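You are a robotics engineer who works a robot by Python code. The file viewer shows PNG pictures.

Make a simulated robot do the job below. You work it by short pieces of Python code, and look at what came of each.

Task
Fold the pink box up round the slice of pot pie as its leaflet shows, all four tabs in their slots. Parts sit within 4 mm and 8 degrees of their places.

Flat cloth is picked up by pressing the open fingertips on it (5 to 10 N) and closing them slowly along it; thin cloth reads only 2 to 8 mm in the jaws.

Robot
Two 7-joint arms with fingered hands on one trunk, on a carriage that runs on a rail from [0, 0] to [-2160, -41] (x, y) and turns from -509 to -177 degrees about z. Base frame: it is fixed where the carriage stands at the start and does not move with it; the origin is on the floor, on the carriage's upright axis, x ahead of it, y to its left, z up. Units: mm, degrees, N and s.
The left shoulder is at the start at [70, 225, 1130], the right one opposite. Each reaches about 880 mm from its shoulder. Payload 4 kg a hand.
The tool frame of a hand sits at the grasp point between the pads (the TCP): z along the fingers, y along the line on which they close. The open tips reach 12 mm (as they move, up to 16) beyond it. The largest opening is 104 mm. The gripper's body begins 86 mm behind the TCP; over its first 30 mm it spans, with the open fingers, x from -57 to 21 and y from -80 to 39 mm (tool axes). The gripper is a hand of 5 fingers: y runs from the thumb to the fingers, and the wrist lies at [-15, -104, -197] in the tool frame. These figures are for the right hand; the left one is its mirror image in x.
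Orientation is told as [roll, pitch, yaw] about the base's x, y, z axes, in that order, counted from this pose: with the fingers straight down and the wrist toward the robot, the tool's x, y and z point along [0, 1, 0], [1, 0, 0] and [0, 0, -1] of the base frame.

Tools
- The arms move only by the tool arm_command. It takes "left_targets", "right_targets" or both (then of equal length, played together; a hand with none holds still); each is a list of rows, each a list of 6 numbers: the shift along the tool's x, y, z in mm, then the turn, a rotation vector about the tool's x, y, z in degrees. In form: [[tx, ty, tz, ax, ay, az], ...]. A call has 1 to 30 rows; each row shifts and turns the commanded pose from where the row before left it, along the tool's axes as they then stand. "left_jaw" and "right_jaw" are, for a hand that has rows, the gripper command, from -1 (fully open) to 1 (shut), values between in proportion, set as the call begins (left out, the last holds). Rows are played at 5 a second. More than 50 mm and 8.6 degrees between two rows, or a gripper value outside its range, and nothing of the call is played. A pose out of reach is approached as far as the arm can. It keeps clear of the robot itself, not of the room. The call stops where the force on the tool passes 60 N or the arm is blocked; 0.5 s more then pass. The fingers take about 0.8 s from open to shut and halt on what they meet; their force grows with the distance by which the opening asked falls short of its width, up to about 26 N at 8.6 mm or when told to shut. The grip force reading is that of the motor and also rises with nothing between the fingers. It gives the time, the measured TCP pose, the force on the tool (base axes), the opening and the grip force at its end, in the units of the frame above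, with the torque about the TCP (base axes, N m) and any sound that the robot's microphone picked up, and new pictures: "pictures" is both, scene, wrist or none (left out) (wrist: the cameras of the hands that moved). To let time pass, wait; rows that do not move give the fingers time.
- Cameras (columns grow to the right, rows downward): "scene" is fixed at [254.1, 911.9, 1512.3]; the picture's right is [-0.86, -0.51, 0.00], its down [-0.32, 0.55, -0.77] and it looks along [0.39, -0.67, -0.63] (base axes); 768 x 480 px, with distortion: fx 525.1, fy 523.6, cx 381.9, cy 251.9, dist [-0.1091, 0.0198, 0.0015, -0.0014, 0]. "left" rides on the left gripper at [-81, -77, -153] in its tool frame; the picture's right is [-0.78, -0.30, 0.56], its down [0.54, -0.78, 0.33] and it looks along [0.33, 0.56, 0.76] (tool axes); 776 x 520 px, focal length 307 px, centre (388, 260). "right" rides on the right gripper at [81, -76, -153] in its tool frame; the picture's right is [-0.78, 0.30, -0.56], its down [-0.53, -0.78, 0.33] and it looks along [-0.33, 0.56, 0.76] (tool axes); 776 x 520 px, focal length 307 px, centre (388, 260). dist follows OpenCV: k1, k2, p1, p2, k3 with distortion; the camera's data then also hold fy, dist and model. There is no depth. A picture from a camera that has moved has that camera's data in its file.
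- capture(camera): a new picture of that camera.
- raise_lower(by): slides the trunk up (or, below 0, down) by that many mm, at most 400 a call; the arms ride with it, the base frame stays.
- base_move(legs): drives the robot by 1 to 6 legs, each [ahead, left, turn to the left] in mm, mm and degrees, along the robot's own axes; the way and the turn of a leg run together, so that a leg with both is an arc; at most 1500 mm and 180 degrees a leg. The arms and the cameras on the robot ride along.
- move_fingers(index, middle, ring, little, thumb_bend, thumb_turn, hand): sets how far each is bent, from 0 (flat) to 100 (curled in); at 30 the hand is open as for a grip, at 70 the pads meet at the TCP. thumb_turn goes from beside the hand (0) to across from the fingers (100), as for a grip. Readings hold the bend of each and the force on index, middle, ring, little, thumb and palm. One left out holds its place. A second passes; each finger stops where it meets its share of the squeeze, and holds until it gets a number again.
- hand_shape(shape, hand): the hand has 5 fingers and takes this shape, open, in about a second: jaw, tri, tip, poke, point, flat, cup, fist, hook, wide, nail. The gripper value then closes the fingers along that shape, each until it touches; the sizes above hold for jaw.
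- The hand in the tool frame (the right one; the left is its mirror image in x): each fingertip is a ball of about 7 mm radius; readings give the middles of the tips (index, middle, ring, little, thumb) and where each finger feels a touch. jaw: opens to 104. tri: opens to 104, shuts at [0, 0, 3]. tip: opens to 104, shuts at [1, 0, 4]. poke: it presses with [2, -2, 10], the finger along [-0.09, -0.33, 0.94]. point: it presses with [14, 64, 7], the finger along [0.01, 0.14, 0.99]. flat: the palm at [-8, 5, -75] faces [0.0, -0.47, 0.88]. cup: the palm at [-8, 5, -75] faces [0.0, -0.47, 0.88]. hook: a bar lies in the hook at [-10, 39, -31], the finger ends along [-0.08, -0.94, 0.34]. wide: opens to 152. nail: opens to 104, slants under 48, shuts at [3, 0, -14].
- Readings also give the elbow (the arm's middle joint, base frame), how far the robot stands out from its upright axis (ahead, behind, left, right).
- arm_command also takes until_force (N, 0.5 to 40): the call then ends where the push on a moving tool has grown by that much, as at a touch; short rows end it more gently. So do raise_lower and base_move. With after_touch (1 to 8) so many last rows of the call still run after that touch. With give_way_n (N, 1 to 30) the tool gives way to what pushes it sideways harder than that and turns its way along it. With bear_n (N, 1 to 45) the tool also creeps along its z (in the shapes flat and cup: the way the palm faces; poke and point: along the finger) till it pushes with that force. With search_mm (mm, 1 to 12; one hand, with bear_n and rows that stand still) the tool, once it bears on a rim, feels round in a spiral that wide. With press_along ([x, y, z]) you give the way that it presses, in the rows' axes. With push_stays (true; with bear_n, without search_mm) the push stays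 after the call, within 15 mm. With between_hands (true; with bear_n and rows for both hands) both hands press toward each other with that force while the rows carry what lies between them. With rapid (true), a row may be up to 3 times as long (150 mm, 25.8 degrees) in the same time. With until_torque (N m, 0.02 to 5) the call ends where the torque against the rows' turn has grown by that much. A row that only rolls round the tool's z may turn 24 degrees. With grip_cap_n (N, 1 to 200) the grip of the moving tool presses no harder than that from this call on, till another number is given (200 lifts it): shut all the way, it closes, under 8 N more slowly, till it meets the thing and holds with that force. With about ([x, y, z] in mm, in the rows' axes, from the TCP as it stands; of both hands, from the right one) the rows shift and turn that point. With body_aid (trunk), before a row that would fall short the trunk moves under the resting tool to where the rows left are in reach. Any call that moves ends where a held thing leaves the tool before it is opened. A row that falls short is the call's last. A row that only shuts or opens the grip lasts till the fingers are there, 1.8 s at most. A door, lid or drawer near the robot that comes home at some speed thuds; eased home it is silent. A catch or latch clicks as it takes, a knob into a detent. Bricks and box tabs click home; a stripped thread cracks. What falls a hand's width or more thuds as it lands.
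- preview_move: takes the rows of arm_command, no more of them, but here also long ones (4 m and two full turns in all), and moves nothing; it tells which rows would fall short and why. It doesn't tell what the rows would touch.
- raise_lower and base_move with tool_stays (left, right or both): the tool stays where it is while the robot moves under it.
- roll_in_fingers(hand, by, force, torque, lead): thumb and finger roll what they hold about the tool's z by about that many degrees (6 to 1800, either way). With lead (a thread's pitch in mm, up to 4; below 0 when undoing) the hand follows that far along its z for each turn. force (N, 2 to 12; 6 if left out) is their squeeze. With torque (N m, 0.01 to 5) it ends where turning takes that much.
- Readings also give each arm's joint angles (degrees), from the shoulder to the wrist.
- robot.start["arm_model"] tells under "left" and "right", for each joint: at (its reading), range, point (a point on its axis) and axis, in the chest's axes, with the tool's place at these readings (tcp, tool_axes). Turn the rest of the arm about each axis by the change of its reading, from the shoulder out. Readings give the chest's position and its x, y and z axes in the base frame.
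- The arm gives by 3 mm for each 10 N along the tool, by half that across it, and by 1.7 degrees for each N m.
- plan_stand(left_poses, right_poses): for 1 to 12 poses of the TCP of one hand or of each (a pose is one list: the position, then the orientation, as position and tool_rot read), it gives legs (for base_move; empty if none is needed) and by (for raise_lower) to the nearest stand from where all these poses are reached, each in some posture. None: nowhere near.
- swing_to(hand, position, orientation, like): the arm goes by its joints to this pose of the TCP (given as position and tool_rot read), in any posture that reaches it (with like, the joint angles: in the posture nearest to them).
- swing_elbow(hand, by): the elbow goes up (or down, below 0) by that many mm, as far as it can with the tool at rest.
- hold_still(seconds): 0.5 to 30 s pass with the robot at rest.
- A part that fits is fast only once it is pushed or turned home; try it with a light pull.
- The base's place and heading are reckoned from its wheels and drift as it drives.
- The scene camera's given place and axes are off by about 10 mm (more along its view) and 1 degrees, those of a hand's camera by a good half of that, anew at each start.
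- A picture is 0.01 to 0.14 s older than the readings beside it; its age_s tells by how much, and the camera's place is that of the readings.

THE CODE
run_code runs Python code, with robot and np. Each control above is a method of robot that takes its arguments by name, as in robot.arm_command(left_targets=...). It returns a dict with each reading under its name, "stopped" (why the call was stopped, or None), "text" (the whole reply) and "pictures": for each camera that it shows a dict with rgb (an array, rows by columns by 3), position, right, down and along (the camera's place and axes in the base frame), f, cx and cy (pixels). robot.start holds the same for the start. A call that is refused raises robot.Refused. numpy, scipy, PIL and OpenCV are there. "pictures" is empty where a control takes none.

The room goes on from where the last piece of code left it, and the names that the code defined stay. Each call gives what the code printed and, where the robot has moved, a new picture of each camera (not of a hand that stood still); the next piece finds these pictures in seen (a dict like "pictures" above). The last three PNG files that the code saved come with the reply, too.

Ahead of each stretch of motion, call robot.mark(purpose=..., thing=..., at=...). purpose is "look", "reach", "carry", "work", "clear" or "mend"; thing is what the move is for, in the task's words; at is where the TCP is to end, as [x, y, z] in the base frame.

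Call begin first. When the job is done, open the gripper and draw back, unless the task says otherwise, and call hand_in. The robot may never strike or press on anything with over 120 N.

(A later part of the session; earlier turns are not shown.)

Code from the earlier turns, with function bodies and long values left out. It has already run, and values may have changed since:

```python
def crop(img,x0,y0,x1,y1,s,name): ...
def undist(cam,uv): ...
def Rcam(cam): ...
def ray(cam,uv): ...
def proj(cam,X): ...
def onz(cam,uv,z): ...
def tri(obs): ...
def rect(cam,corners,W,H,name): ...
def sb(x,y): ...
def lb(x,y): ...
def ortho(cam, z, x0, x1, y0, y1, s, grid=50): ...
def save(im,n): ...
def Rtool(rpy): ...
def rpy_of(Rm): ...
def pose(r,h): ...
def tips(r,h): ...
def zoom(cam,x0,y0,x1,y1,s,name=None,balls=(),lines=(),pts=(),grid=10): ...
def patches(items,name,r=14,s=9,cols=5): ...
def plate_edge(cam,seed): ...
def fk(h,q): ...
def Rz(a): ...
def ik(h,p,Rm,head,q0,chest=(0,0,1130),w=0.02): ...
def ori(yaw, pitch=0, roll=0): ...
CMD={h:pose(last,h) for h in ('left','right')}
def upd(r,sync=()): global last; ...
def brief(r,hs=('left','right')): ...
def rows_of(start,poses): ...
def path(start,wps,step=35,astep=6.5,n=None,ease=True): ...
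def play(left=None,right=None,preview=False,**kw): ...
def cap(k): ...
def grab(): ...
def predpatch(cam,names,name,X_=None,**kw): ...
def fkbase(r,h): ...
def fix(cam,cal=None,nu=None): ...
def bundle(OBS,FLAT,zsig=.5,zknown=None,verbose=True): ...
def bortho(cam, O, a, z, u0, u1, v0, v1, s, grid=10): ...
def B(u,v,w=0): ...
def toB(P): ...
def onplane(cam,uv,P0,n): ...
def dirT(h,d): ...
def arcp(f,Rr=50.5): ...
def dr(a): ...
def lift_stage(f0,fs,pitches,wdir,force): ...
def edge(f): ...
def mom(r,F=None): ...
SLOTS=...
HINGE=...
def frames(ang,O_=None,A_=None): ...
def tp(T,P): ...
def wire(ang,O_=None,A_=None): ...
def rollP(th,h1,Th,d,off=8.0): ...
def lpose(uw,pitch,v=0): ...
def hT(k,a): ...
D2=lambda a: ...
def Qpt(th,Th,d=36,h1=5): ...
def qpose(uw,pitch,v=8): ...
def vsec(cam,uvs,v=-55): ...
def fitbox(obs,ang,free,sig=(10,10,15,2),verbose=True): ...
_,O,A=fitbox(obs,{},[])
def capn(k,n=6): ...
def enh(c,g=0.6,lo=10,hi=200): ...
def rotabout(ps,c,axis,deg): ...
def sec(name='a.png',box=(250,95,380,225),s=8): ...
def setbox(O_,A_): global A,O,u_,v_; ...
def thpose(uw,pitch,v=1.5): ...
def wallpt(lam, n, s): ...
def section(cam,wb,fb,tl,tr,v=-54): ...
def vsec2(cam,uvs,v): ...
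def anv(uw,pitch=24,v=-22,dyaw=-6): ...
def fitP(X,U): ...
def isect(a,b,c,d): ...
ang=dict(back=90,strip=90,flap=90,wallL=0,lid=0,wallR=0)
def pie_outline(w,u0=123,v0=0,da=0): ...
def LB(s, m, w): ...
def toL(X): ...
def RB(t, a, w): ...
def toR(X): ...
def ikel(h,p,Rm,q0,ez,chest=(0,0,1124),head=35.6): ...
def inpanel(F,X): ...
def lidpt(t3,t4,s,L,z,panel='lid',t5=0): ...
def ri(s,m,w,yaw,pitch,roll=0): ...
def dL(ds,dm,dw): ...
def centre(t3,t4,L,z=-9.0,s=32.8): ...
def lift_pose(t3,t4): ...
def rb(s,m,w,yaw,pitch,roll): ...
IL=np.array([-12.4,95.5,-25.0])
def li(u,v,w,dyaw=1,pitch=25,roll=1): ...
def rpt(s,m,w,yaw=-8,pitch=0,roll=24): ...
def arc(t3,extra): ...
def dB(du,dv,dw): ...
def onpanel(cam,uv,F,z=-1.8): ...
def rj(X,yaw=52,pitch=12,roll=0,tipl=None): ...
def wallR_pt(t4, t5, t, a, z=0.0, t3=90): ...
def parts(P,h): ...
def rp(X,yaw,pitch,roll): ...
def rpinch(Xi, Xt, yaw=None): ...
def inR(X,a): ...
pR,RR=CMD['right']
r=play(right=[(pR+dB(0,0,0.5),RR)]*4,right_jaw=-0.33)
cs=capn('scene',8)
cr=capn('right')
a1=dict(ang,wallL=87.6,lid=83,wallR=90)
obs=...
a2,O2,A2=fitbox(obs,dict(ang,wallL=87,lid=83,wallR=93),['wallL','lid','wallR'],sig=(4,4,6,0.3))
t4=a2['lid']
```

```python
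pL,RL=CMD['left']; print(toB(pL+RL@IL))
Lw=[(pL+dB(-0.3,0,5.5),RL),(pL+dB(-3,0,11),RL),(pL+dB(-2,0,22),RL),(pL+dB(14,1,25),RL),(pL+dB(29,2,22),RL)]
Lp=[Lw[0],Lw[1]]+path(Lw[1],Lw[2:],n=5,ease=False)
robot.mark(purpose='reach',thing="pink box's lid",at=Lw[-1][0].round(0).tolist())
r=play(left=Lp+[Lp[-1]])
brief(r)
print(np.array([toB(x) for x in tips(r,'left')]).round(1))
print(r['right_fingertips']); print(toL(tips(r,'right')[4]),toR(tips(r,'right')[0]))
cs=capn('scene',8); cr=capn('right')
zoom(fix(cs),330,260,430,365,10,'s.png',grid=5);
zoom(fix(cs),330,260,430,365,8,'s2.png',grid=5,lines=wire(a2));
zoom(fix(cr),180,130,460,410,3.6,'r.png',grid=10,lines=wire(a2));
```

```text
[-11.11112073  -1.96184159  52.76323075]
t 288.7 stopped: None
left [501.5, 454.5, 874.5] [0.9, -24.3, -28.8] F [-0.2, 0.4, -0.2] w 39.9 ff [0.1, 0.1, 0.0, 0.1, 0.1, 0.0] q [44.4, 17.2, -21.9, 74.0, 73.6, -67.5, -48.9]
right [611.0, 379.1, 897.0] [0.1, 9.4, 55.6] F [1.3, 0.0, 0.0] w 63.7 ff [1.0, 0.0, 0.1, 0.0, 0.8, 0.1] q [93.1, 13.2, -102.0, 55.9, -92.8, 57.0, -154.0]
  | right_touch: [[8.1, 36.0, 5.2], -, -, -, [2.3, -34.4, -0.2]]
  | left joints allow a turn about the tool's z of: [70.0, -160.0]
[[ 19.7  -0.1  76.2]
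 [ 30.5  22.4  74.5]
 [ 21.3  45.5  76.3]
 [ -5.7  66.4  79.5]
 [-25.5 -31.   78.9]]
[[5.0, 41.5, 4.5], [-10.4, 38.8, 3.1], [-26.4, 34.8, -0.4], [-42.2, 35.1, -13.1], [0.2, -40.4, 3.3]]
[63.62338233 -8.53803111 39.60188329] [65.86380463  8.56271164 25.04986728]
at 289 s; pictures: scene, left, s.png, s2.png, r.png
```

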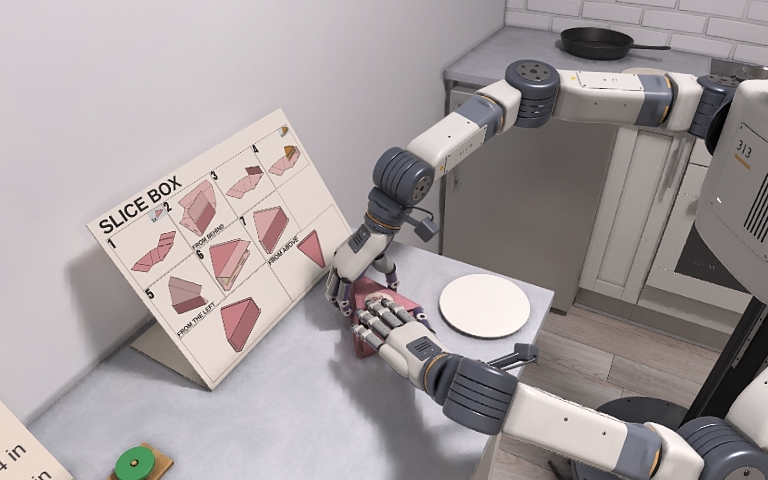

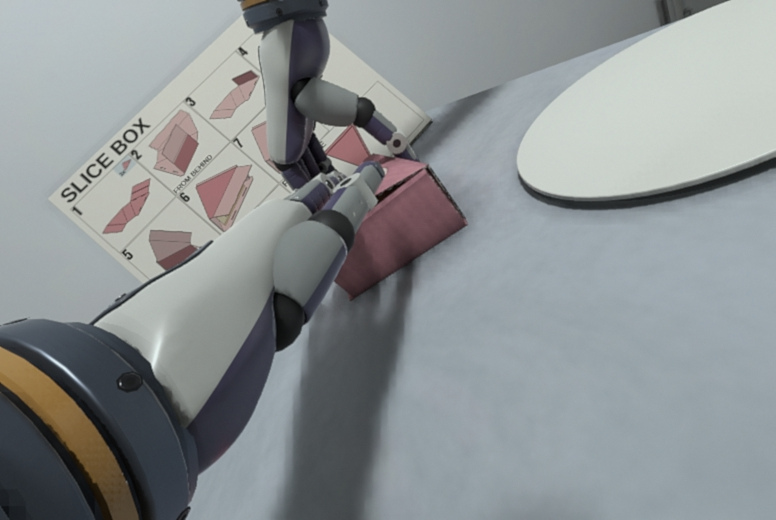

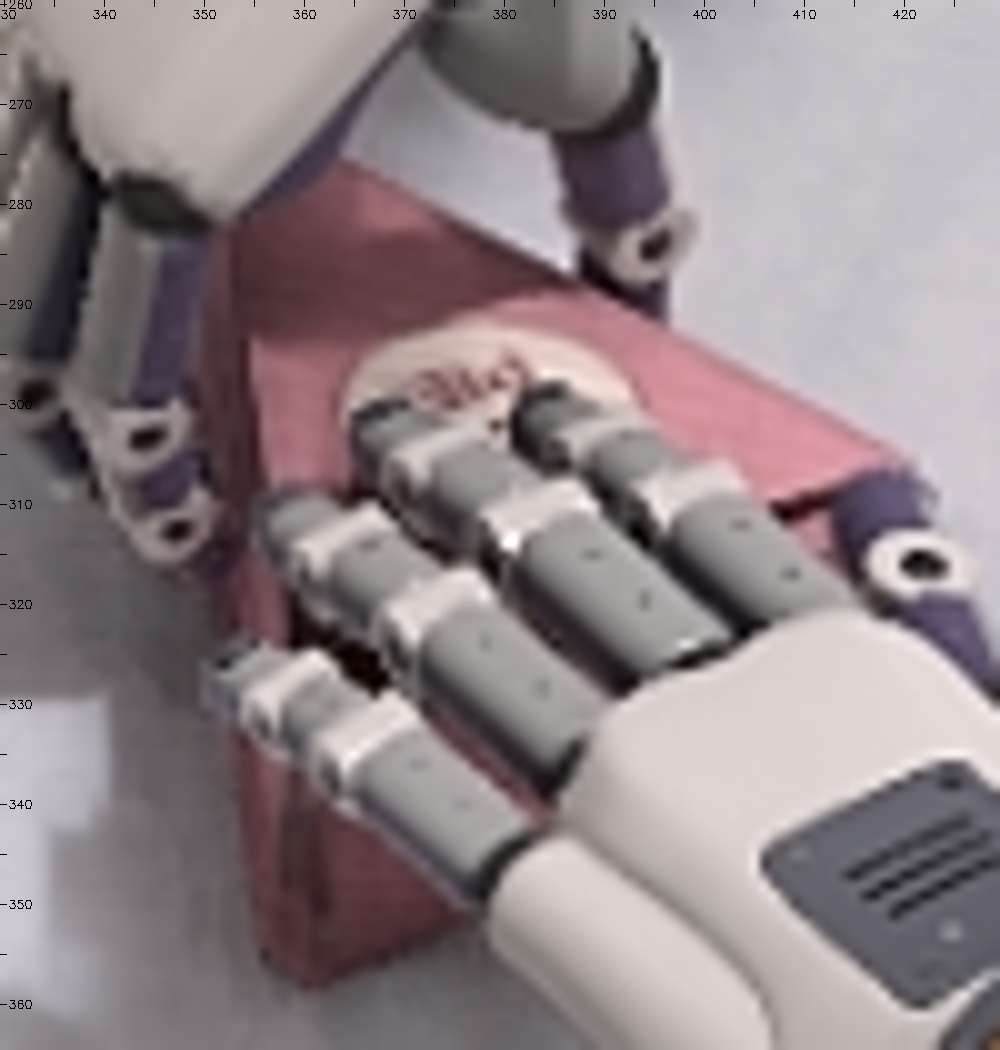

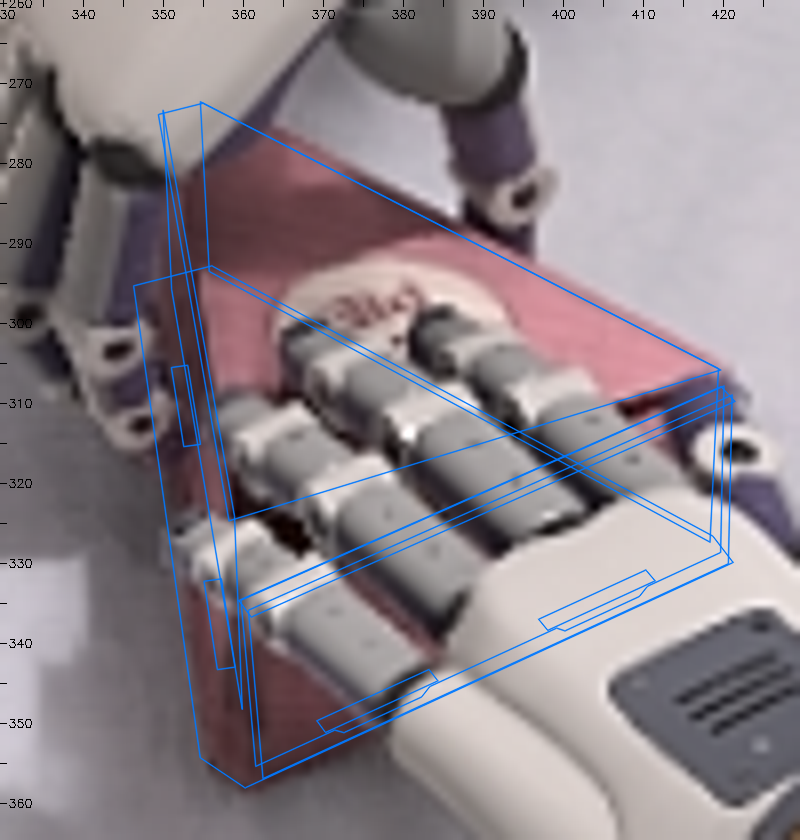

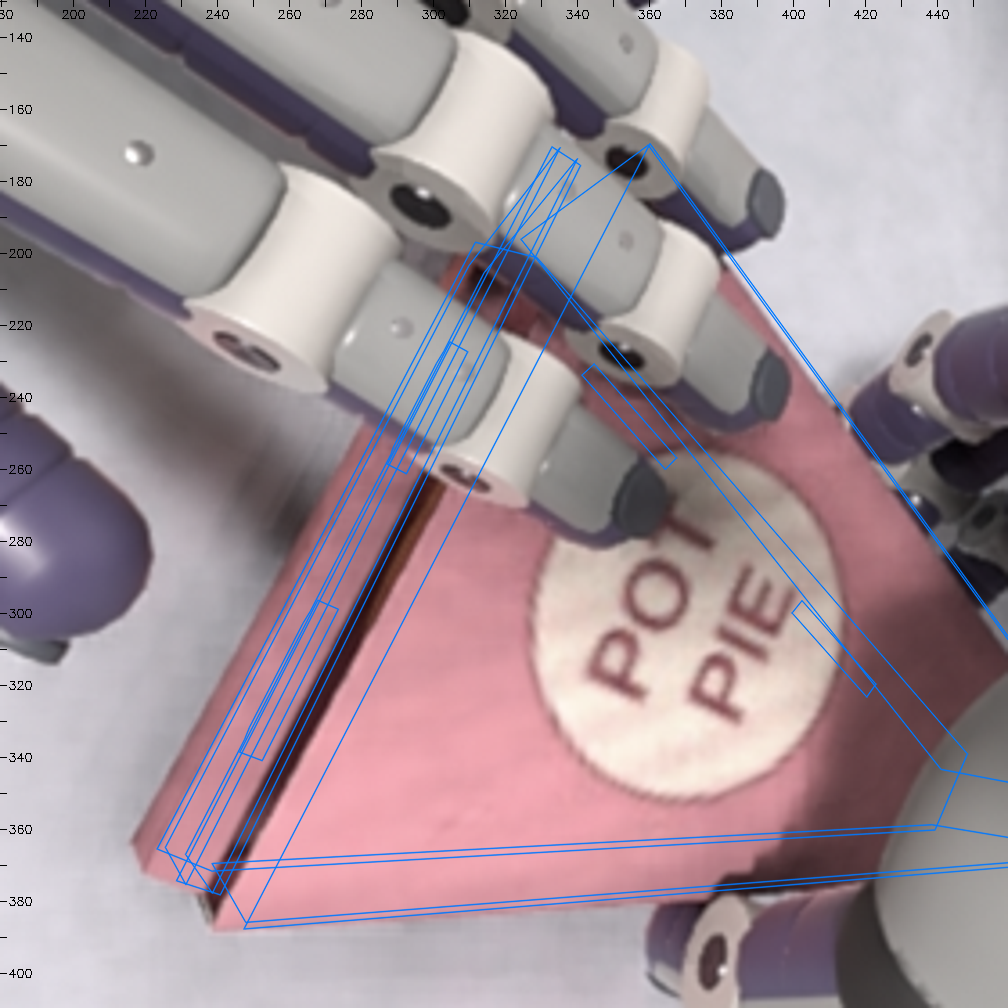

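```python
setbox(O+dB(-1.8,-0.4,0),A)
F=frames(a2); c4a=tp(F['lid'],[(26.5,-102.1)])[0]; c4b=tp(F['lid'],[(155.5,-51.6)])[0]; ax=(c4b-c4a)/np.linalg.norm(c4b-c4a)
Rs=CMD['right']
Rp=[rotabout(Rs,c4a,ax,-d) for d in (1.5,3.2,4.8,6,6.5)]
pL,RL=CMD['left']; print(toB(pL+RL@IL))
Lg=(pL+dB(0,-4,-20),RL)
Lp=[(pL+dB(0,-4*min(1,k/2),-z),RL) for k,z in enumerate((3,7,11,14,16.5,18.5,20),1)]
robot.mark(purpose='work',thing="press the pink box's lid down, side tabs into their slots",at=Lg[0].round(0).tolist())
r=play(left=Lp+[Lp[-1]]*2,right=Rp)
brief(r)
print(np.array([toB(x) for x in tips(r,'left')]).round(1))
print(r['right_fingertips']); print(toL(tips(r,'right')[4]),toR(tips(r,'right')[0]))
cs=capn('scene',8); cr=capn('right')
a1=dict(ang,wallL=88,lid=90,wallR=90)
zoom(fix(cs),330,260,430,365,10,'s.png',grid=5);
zoom(fix(cs),330,260,430,365,8,'s2.png',grid=5,lines=wire(a1));
zoom(fix(cr),180,130,460,410,3.6,'r.png',grid=10,lines=wire(a1));
```

```text
[19.68887927  0.43815841 74.76323075]
t 290.6 stopped: None
left [498.9, 451.1, 855.5] [1.2, -25.1, -28.8] F [-0.7, 0.6, 4.0] w 39.9 ff [0.7, 1.4, 1.4, 0.1, 0.1, 0.0] q [42.1, 16.9, -21.7, 73.9, 73.9, -65.7, -51.1]
right [609.6, 377.3, 893.7] [-3.2, 15.0, 54.9] F [0.7, -0.2, 0.8] w 63.9 ff [1.5, 0.0, 0.0, 0.0, 1.1, 0.0] q [92.9, 7.8, -102.4, 47.3, -90.4, 63.4, -158.9]
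  | left_mean force: [-0.91, 0.68, 3.71]
  | left_touch: [[-12.3, 93.9, -20.3], [9.9, 105.0, -16.4], [33.7, 95.5, -19.8], -, -]
  | right_mean force: [1.19, 0.1, 0.55]
  | right_touch: [[6.9, 36.6, 4.9], -, -, -, [3.2, -36.7, -6.7]]
  | left joints allow a turn about the tool's z of: [80.0, -130.0]
  | right joints allow a turn about the tool's z of: [60.0, 0.0]
[[ 20.1  -4.2  59.2]
 [ 31.   18.2  59.4]
 [ 21.5  40.8  60.3]
 [ -5.5  62.4  61.5]
 [-25.1 -35.1  60.1]]
[[5.0, 41.5, 4.5], [-10.4, 38.8, 3.1], [-26.4, 34.8, -0.4], [-42.2, 35.1, -13.1], [0.2, -40.4, 3.3]]
[ 64.27797341 -10.20331959  40.22177367] [68.98854886  6.33018582 17.60837694]
at 291 s; pictures: scene, right, left, s.png, s2.png, r.png
```

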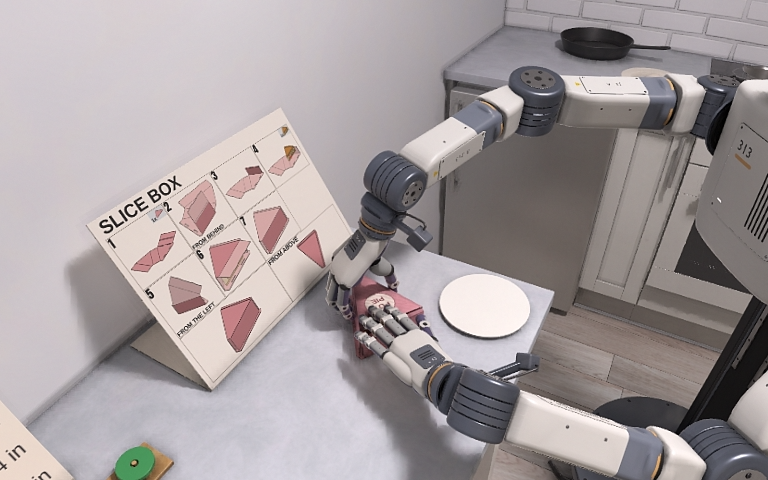

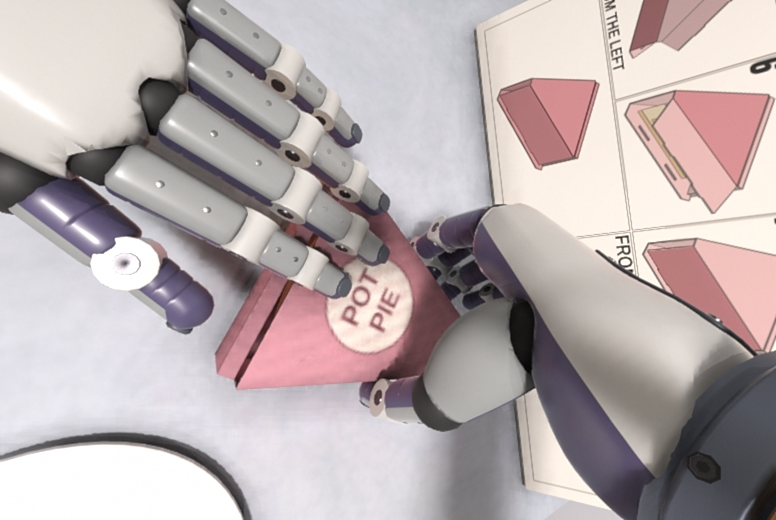

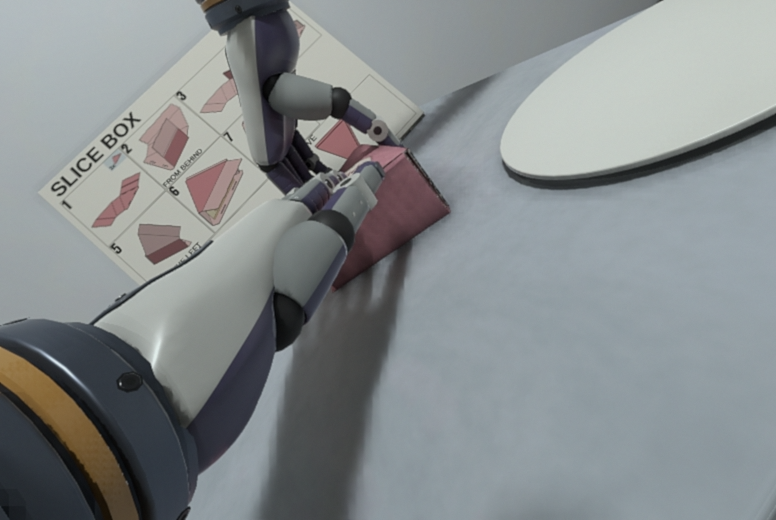

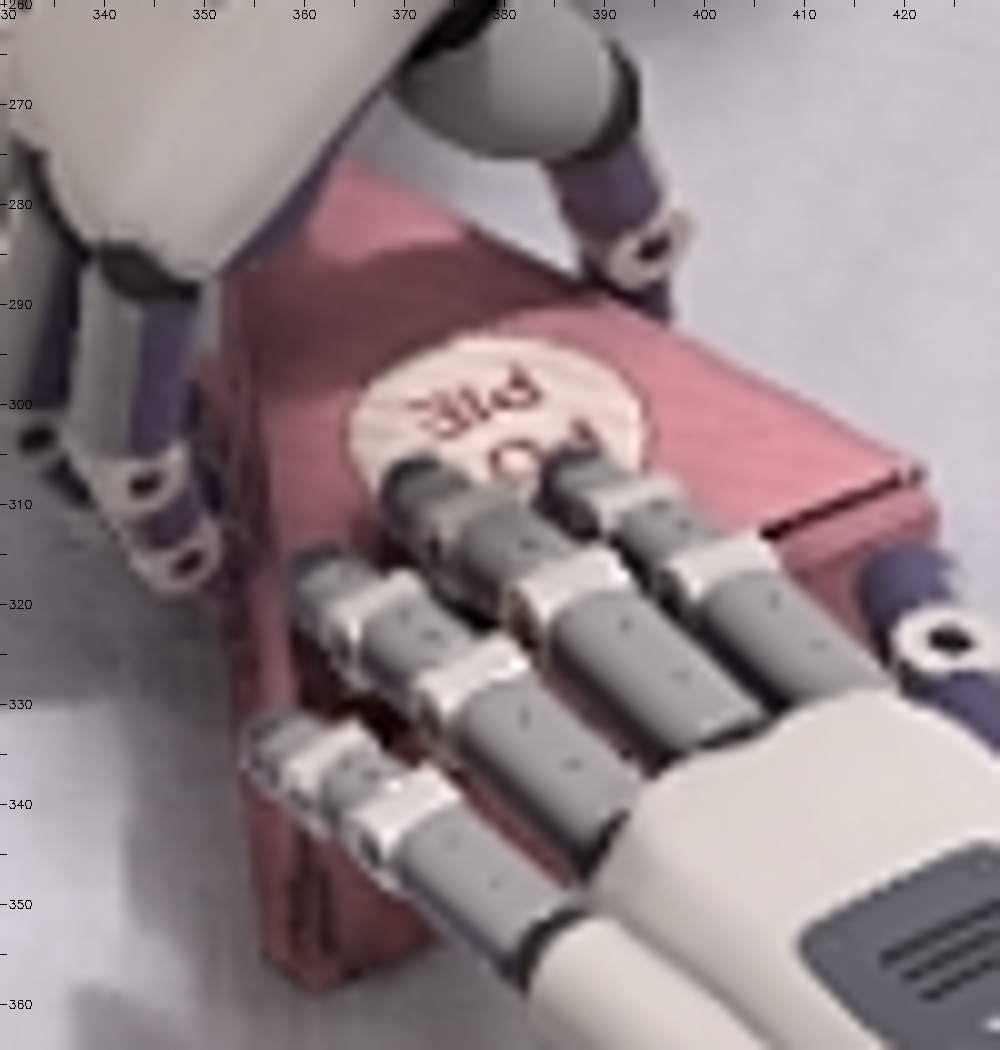

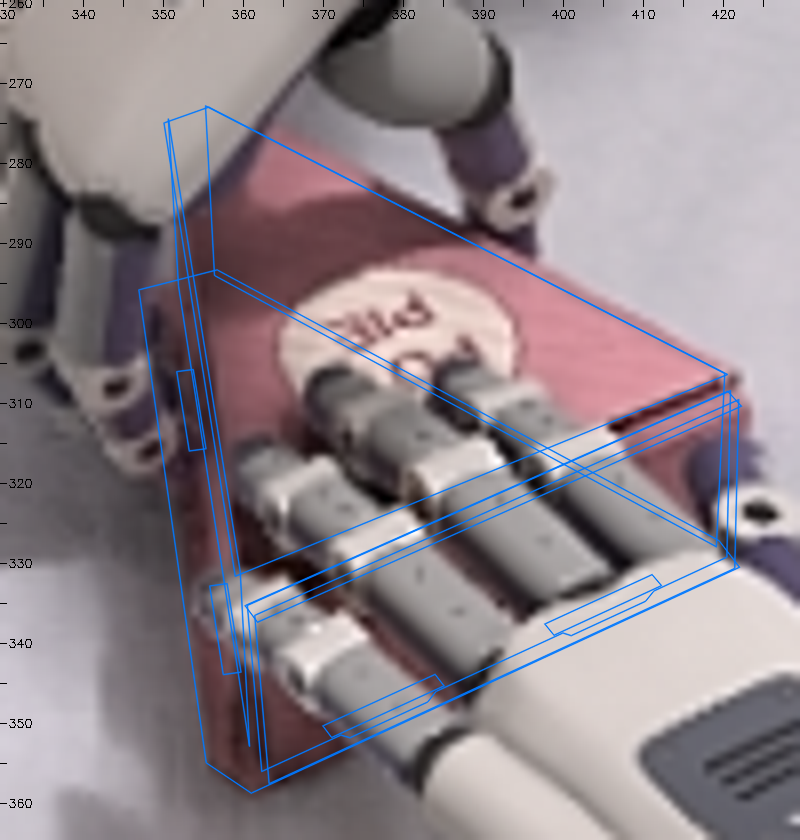

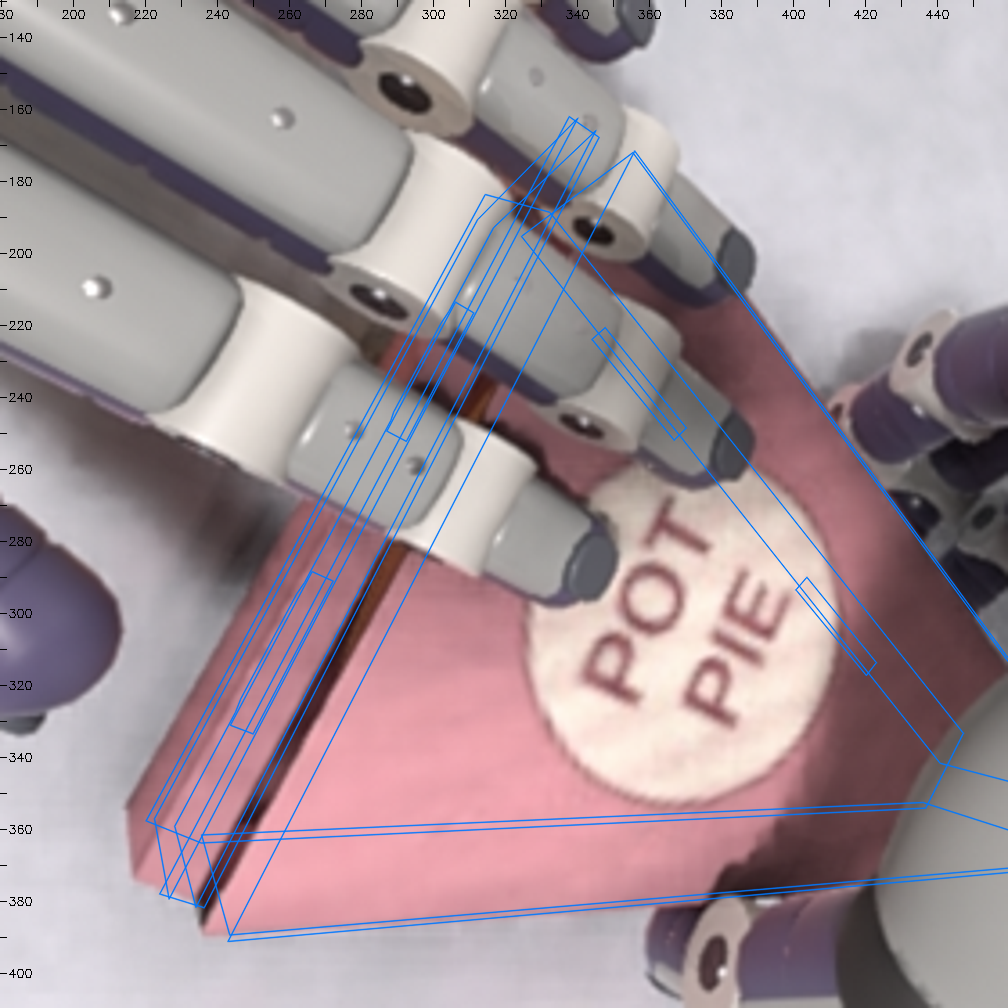

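```python
print(r['text'][-600:])
cs=capn('scene',24); cr=capn('right',6); cl=capn('left',6)
c=dict(fix(cs)); im=c['rgb'].astype(float); c['rgb']=np.clip((im-30)*2.0,0,255).astype(np.uint8)
zoom(c,342,290,378,364,15,'s.png',grid=2);
zoom(fix(cl),290,110,480,300,5.5,'l.png',grid=10);
zoom(fix(cr),190,150,490,410,3.8,'r.png',grid=10);
```

```text
[-26.4, 34.8, -0.4], [-42.2, 35.1, -13.1], [0.2, -40.4, 3.3]]
right_touch: [[6.9, 36.6, 4.9], -, -, -, [3.2, -36.7, -6.7]]
right_joint angles: [92.9, 7.8, -102.4, 47.3, -90.4, 63.4, -158.9]
right_elbow: [480.1, 37.5, 1146.4]
left joints allow a turn about the tool's z of: [80.0, -130.0]
right joints allow a turn about the tool's z of: [60.0, 0.0]
trunk travel left (down, up): [-628.0, 312.0]
robot x, y, heading: [0.9, -0.2, 35.6]
stands out: [794.0, 2032.0, 1454.0, 327.0]
chest position: [-0.1, 0.4, 1134.1]
chest axes: [[0.8127, 0.5827, 0.0005], [-0.5827, 0.8127, 0.0], [-0.0004, -0.0003, 1.0]]
at 291 s; pictures: s.png, l.png, r.png
```

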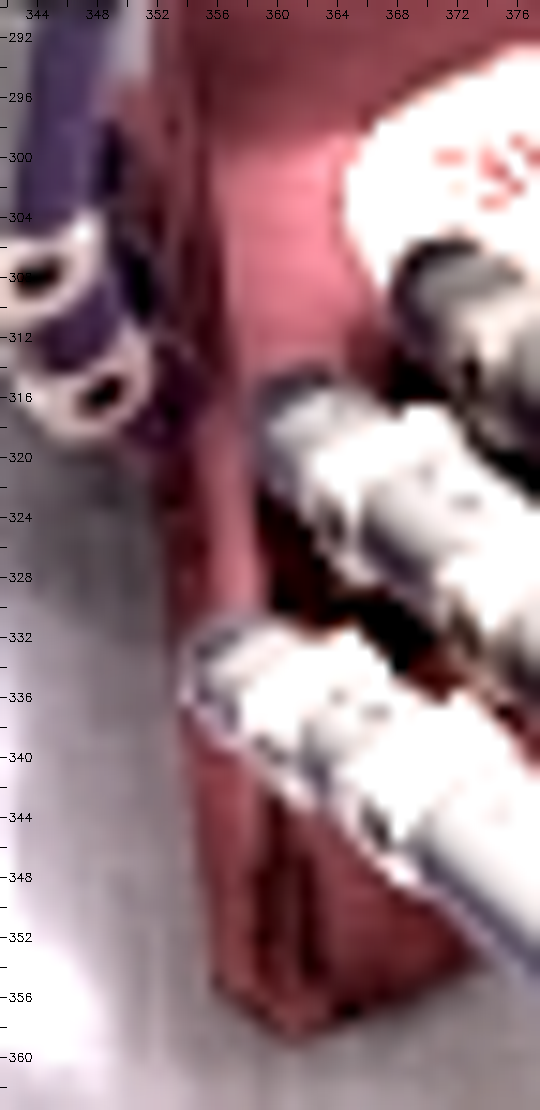

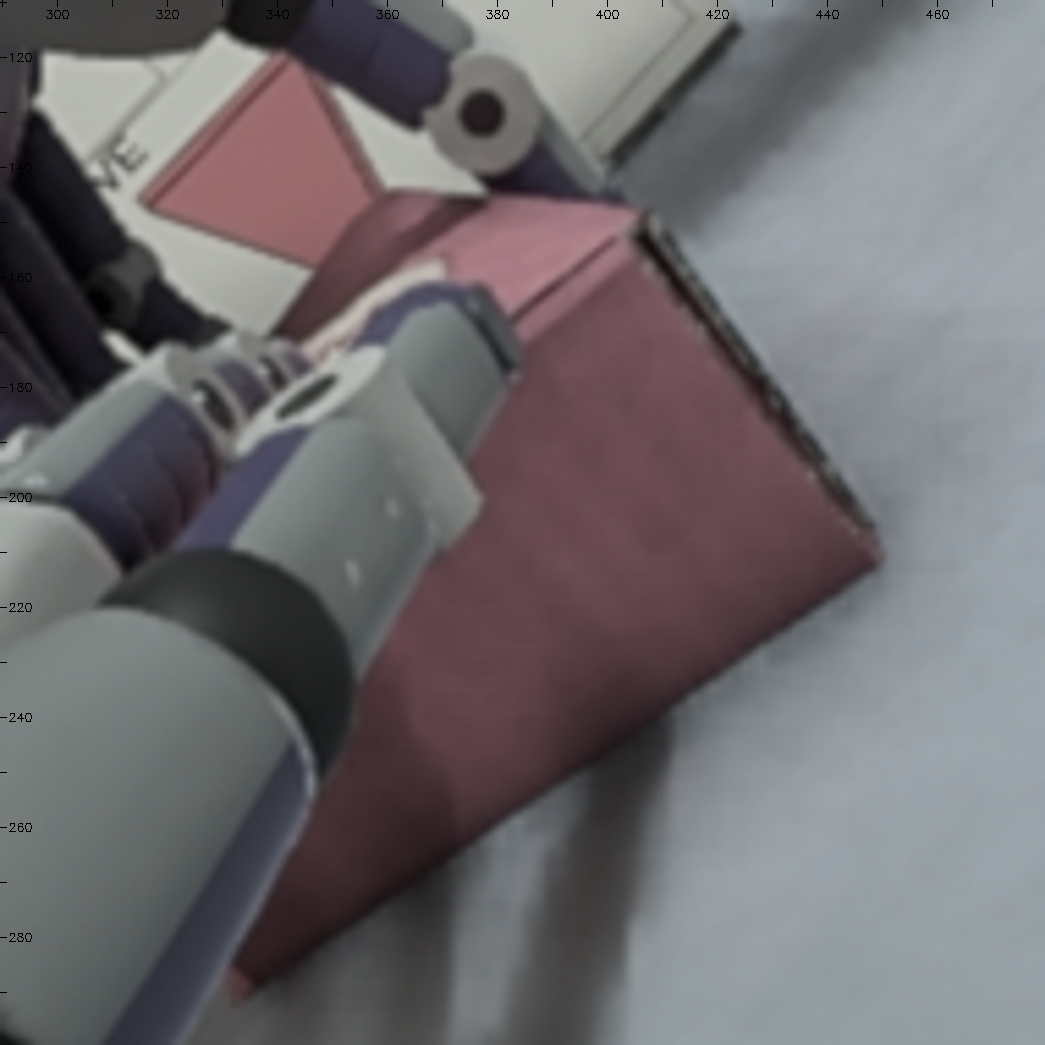

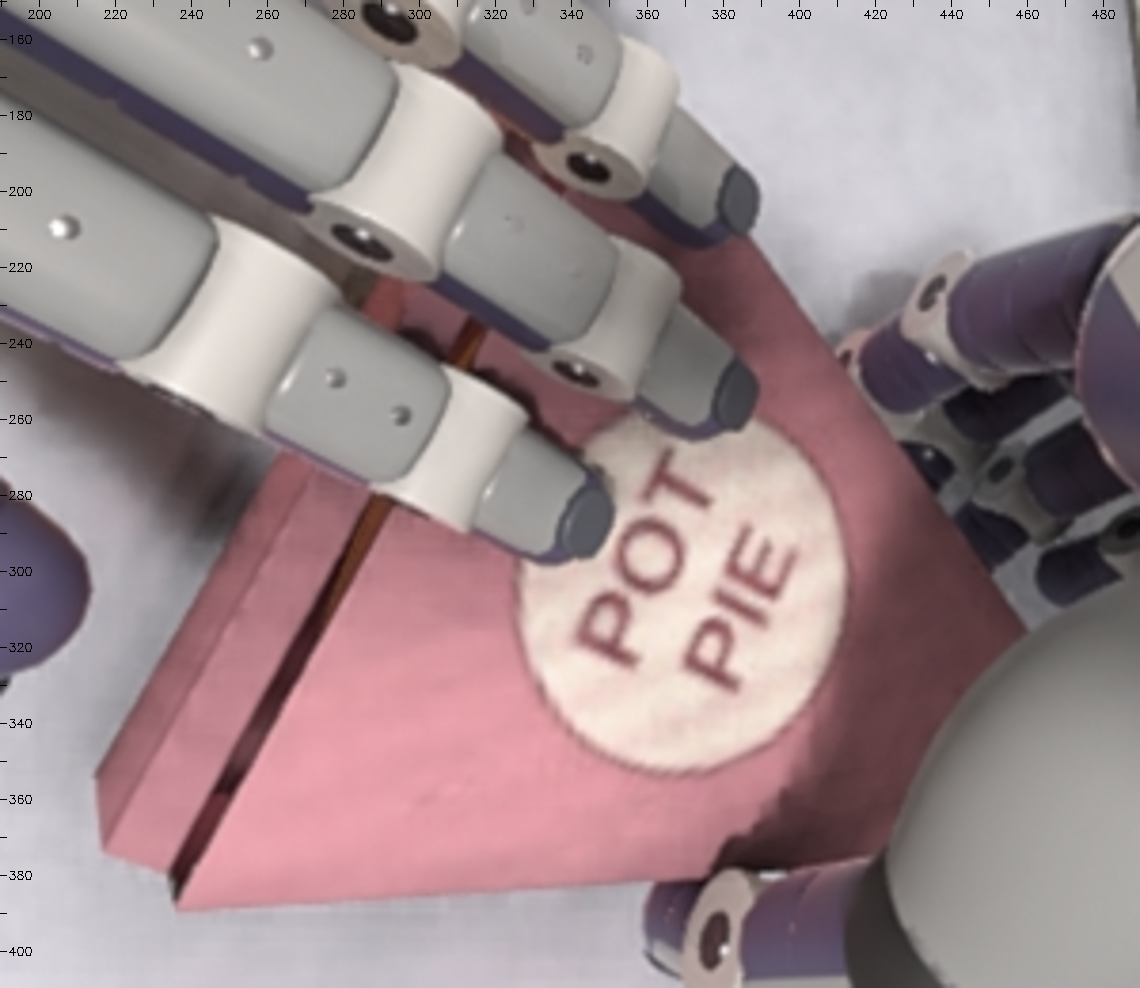

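```python
pL,RL=CMD['left']; pR,RR=CMD['right']
Lp=[(pL+dB(0,0,z),RL) for z in (2.2,2.2,2.2,2.2,0.8,-1,-1,-1)]
r=play(left=Lp,right=[(pR,RR)],right_jaw=-0.26)
brief(r)
print(np.array([toB(x) for x in tips(r,'left')]).round(1))
print(r['right_fingertips']); print(toL(tips(r,'right')[4]),toR(tips(r,'right')[0]))
cs=capn('scene',24); cr=capn('right',6); cl=capn('left',6)
c=dict(fix(cs)); im=c['rgb'].astype(float); c['rgb']=np.clip((im-30)*2.0,0,255).astype(np.uint8)
zoom(c,342,290,378,364,15,'s.png',grid=2);
zoom(fix(cl),290,110,480,300,5.5,'l.png',grid=10);
zoom(fix(cr),190,150,490,410,3.8,'r.png',grid=10);
```

```text
t 292.3 stopped: None
left [498.4, 451.9, 855.2] [1.1, -24.9, -28.9] F [0.0, -1.7, 4.1] w 40.1 ff [1.1, 1.5, 1.6, 0.1, 0.0, 0.0] q [42.2, 17.0, -21.7, 73.7, 74.1, -65.8, -51.3]
right [609.4, 377.2, 893.5] [-3.1, 15.2, 54.8] F [-0.6, 0.0, -0.2] w 65.2 ff [0.5, 0.0, 0.0, 0.0, 0.2, 0.0] q [92.8, 7.7, -102.4, 47.2, -90.3, 63.5, -159.0]
  | left_mean force: [0.45, -1.28, 3.9]
  | left_touch: [[-11.7, 95.1, -21.1], [10.2, 104.9, -15.2], [33.6, 97.9, -20.3], -, -]
  | right_mean force: [0.5, 0.63, -0.04]
  | right_touch: [[8.2, 35.8, 6.2], -, -, -, -]
  | left joints allow a turn about the tool's z of: [70.0, -140.0]
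  | right joints allow a turn about the tool's z of: [60.0, 0.0]
[[ 19.5  -3.8  58.7]
 [ 29.7  18.3  60.2]
 [ 21.2  41.   60. ]
 [ -6.   62.8  61. ]
 [-25.8 -34.6  59.8]]
[[5.3, 41.2, 4.3], [-10.4, 38.8, 3.1], [-26.4, 36.0, 0.3], [-42.0, 36.8, -12.9], [0.2, -40.5, 2.4]]
[ 64.05862644 -10.12747775  41.0544271 ] [68.77535531  5.7699899  17.5365695 ]
at 292 s; pictures: scene, s.png, l.png, r.png
```

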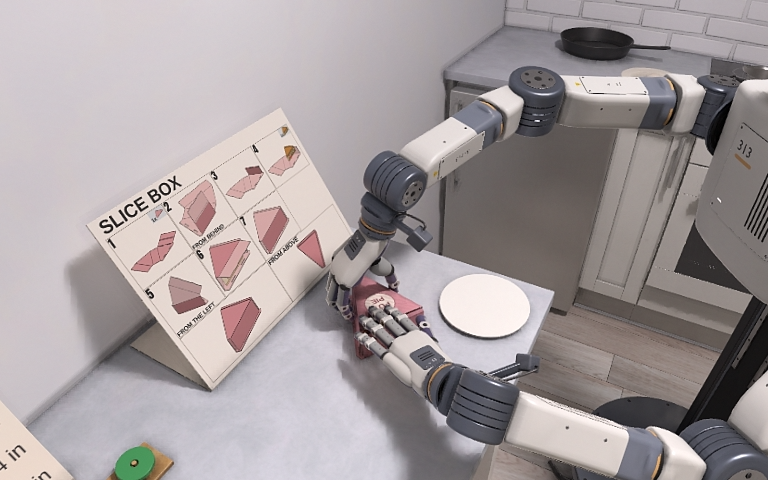

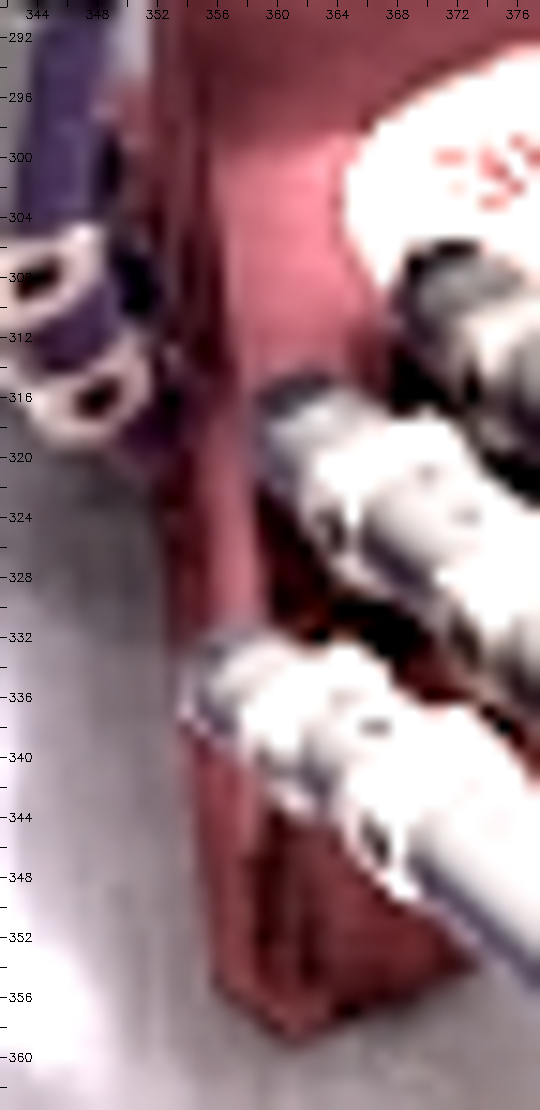

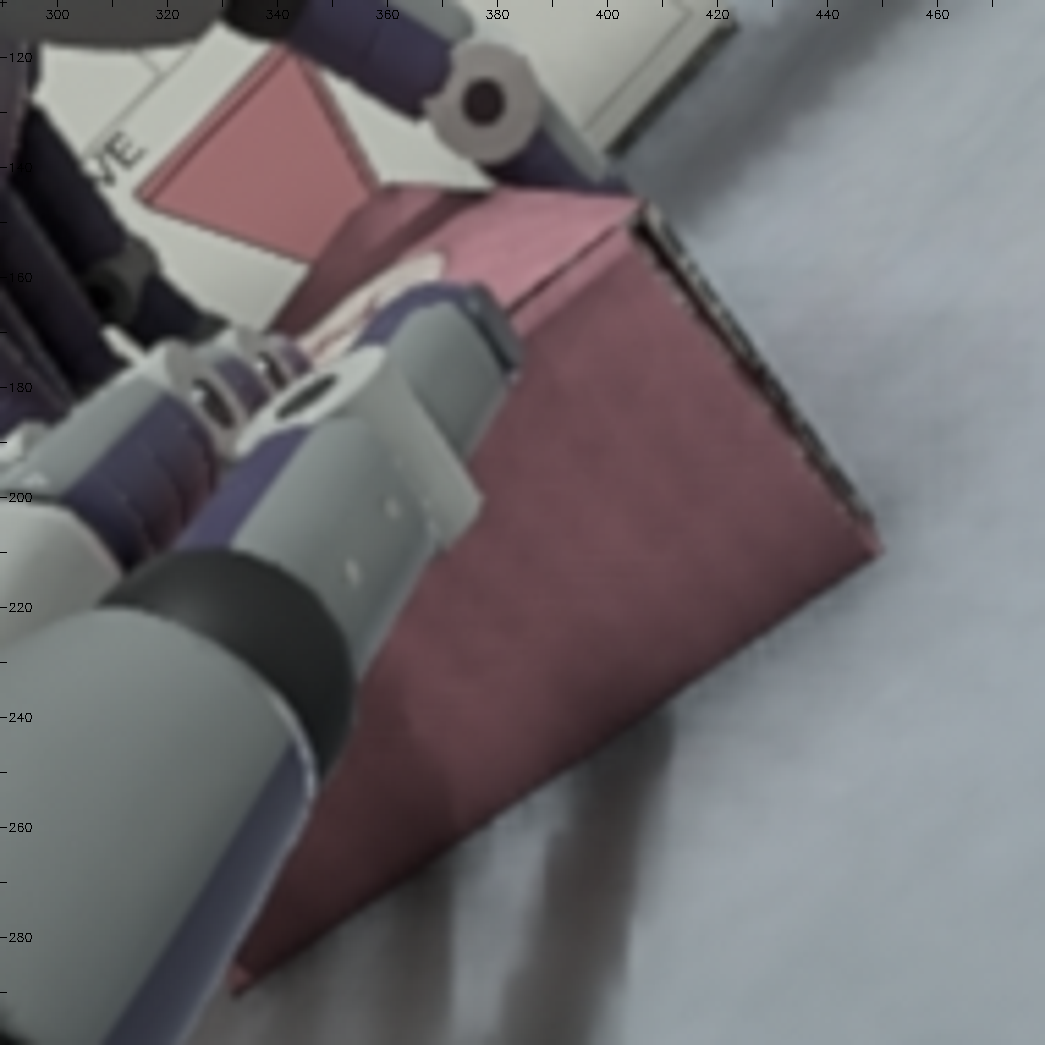

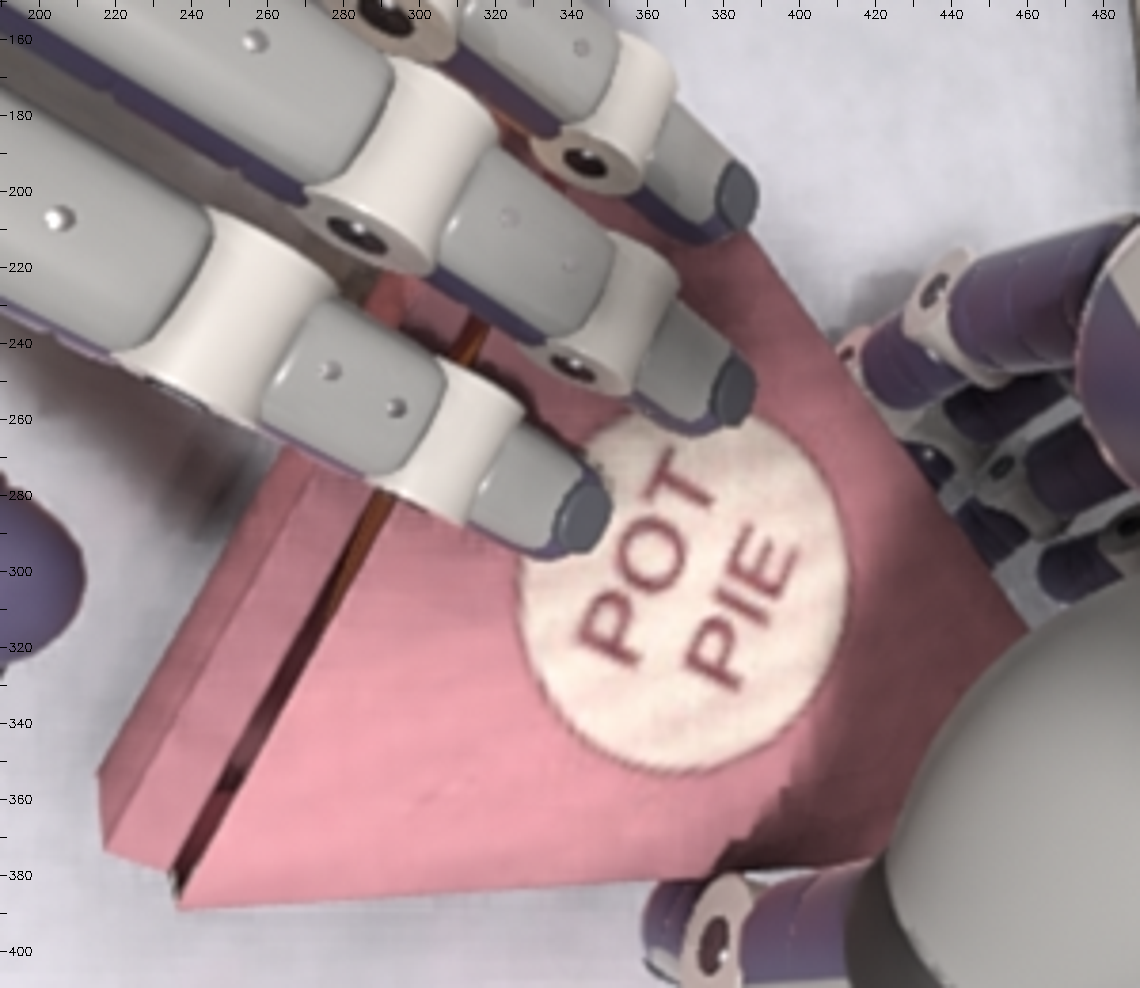

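```python
from scipy.ndimage import map_coordinates, gaussian_filter
cl=capn('left',16)
zoom(fix(cl),395,138,460,218,13,'l.png',grid=5);
def prof(cam,p0,p1,offs,n=12,ch=None):
    p0=np.array(p0,float); p1=np.array(p1,float); d=(p1-p0)/np.linalg.norm(p1-p0); nn=np.array([d[1],-d[0]])
    im=cam['rgb'].astype(float); out=[]
    for s in np.linspace(0,1,n):
        c=p0+s*(p1-p0); P=c[None,None]+offs[:,None,None]*nn+np.linspace(-2,2,5)[None,:,None]*d
        out.append(np.stack([map_coordinates(im[...,k],[P[...,1],P[...,0]],order=3).mean(1) for k in range(3)],-1))
    return np.array(out),d,nn
offs=np.arange(-6,6.01,0.5)
pr,d,nn=prof(cl,(411,156),(444,201),offs,n=6)
np.set_printoptions(linewidth=220)
print(offs)
for p in pr: print(p[:,1].round(0).astype(int)); print((p[:,0]-p[:,1]).round(0).astype(int)); print()
```

```text
[-6.  -5.5 -5.  -4.5 -4.  -3.5 -3.  -2.5 -2.  -1.5 -1.  -0.5  0.   0.5  1.   1.5  2.   2.5  3.   3.5  4.   4.5  5.   5.5  6. ]
[ 86  87  90  93  94  91  83  69  49  28  18  26  46  70  85  87  81  82  97 118 133 140 142 140 137]
[32 31 29 26 22 19 16 13 12 11  9  8  6  4  2  0 -2 -3 -5 -6 -6 -7 -7 -7 -7]

[ 88  89  90  91  90  87  83  74  60  43  34  41  64  88 100  97  92 100 124 146 156 157 155 154 154]
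[34 33 32 29 26 23 19 17 15 14 13 11  8  5  2  0 -2 -3 -5 -7 -7 -8 -9 -9 -9]

[ 83  84  85  87  87  86  81  76  68  55  44  42  53  67  70  65  68  88 117 141 151 152 150 148 147]
[32 32 32 31 29 26 23 21 18 16 14 12  9  6  3  1 -1 -3 -4 -5 -5 -6 -6 -6 -6]

[ 82  83  84  85  86  86  84  80  74  64  50  41  39  44  49  55  70  95 120 136 142 142 142 141 141]
[32 32 31 30 29 27 25 22 20 17 15 13 11  7  4  1 -1 -2 -4 -4 -5 -5 -5 -5 -5]

[ 78  78  79  80  82  84  86  85  79  68  57  52  56  63  65  69  84 109 131 142 143 141 139 138 137]
[30 30 31 30 29 27 25 22 19 16 13 10  8  5  3  0 -2 -4 -5 -5 -5 -6 -6 -6 -6]

[ 64  65  65  65  65  67  70  73  73  69  59  53  57  67  76  83  95 111 124 129 130 129 129 130 131]
[25 24 24 24 24 23 22 21 19 17 14 11  8  5  2  0 -2 -3 -4 -5 -5 -6 -6 -6 -7]

at 292 s; pictures: l.png
```

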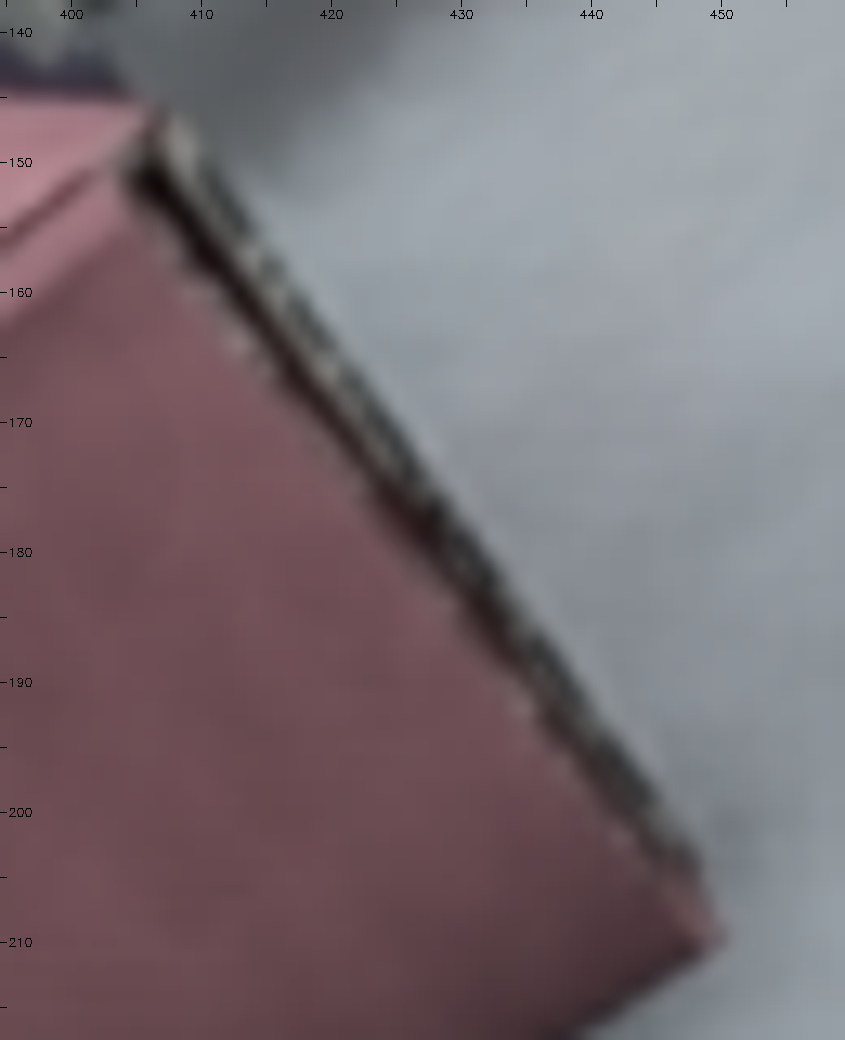

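```python
p0=np.array([411,156.]); p1=np.array([444,201.])
def lean(o0,o1,dirv):
    c=fix(cl); ra=ray(c,[p0+o0*nn,p1+o1*nn]); N=np.cross(ra[0],ra[1]); N/=np.linalg.norm(N)
    return np.degrees(np.arctan2(-N[2],N@dirv)+np.pi/2)%180-90
print('wall L outward lean',lean(3.4,2.5,dL(0,-1,0)),' back wall edge lean (-v)',lean(-2.2,-1.15,dB(0,-1,0)))
obs=[(cs,(421.8,307),'lid',(26.5,-102.1,-0.9)),(cs,(359.3,353),'wallR',(147.3,-205.5,-0.9)),
     (cs,(361.2,358.7),'floor',(0,59.5)),(cs,(355.9,355.3),'floor',(11.5,63.5)),
     (cr,(236.7,389),'lid',(26.5,-102.1,-1.8)),(cr,(215.3,353.5),'floor',(-0.9,-56)),(cr,(217,373),'strip',(-49.5,-54,-1.8)),
     (cl,(450.3,209.7),'floor',(-0.9,-56))]
a3,O3,A3=fitbox(obs,dict(ang,wallL=88,lid=88.3,wallR=89),['wallL','wallR'],sig=(3,3,1,0.3))
# edge c5 in the right picture, edge c4
for nm,pts,key in (('c5',[(388,214),(460,316)],[(103,-184),(163,-59.5)]),('c4',[(240,388.8),(372,381)],[(26.5,-102.1),(155.5,-51.6)])):
    X=[toB(onz(fix(cr),p,O[2]+52.5)) for p in pts]; X=np.array(X).reshape(2,3); print(nm,X.round(1),np.degrees(np.arctan2(*(X[1]-X[0])[1::-1])))
X=np.array([toB(onz(fix(cr),p,O[2]+51.5)) for p in [(217,373),(270,276)]]).reshape(2,3); print('ridge back',X.round(1),np.degrees(np.arctan2(*(X[1]-X[0])[1::-1])))
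```

```text
wall L outward lean 2.2753604027538756  back wall edge lean (-v) 0.7542388469032346
{'back': 90.0, 'strip': 90.0, 'flap': 90.0, 'wallL': 88.0, 'lid': 88.3, 'wallR': 89.1} [542.8 418.3 860.7] -30.28 res [[-0.5, 0.2], [-0.0, -0.1], [-0.1, 0.7], [-0.3, 0.3], [-0.3, -0.0], [-2.5, 1.2], [1.5, -0.4], [-0.5, -1.0]]
c5 [[ 34.4  43.4  52.5]
 [101.6  14.   52.5]] -23.652607004271065
c4 [[  6.6 -56.2  52.5]
 [ 61.4 -36.4  52.5]] 19.82429046646087
ridge back [[ -3.8 -53.4  51.5]
 [ -3.4 -11.7  51.5]] 89.51236494211298
at 292 s; pictures: none, as the robot has not moved
```

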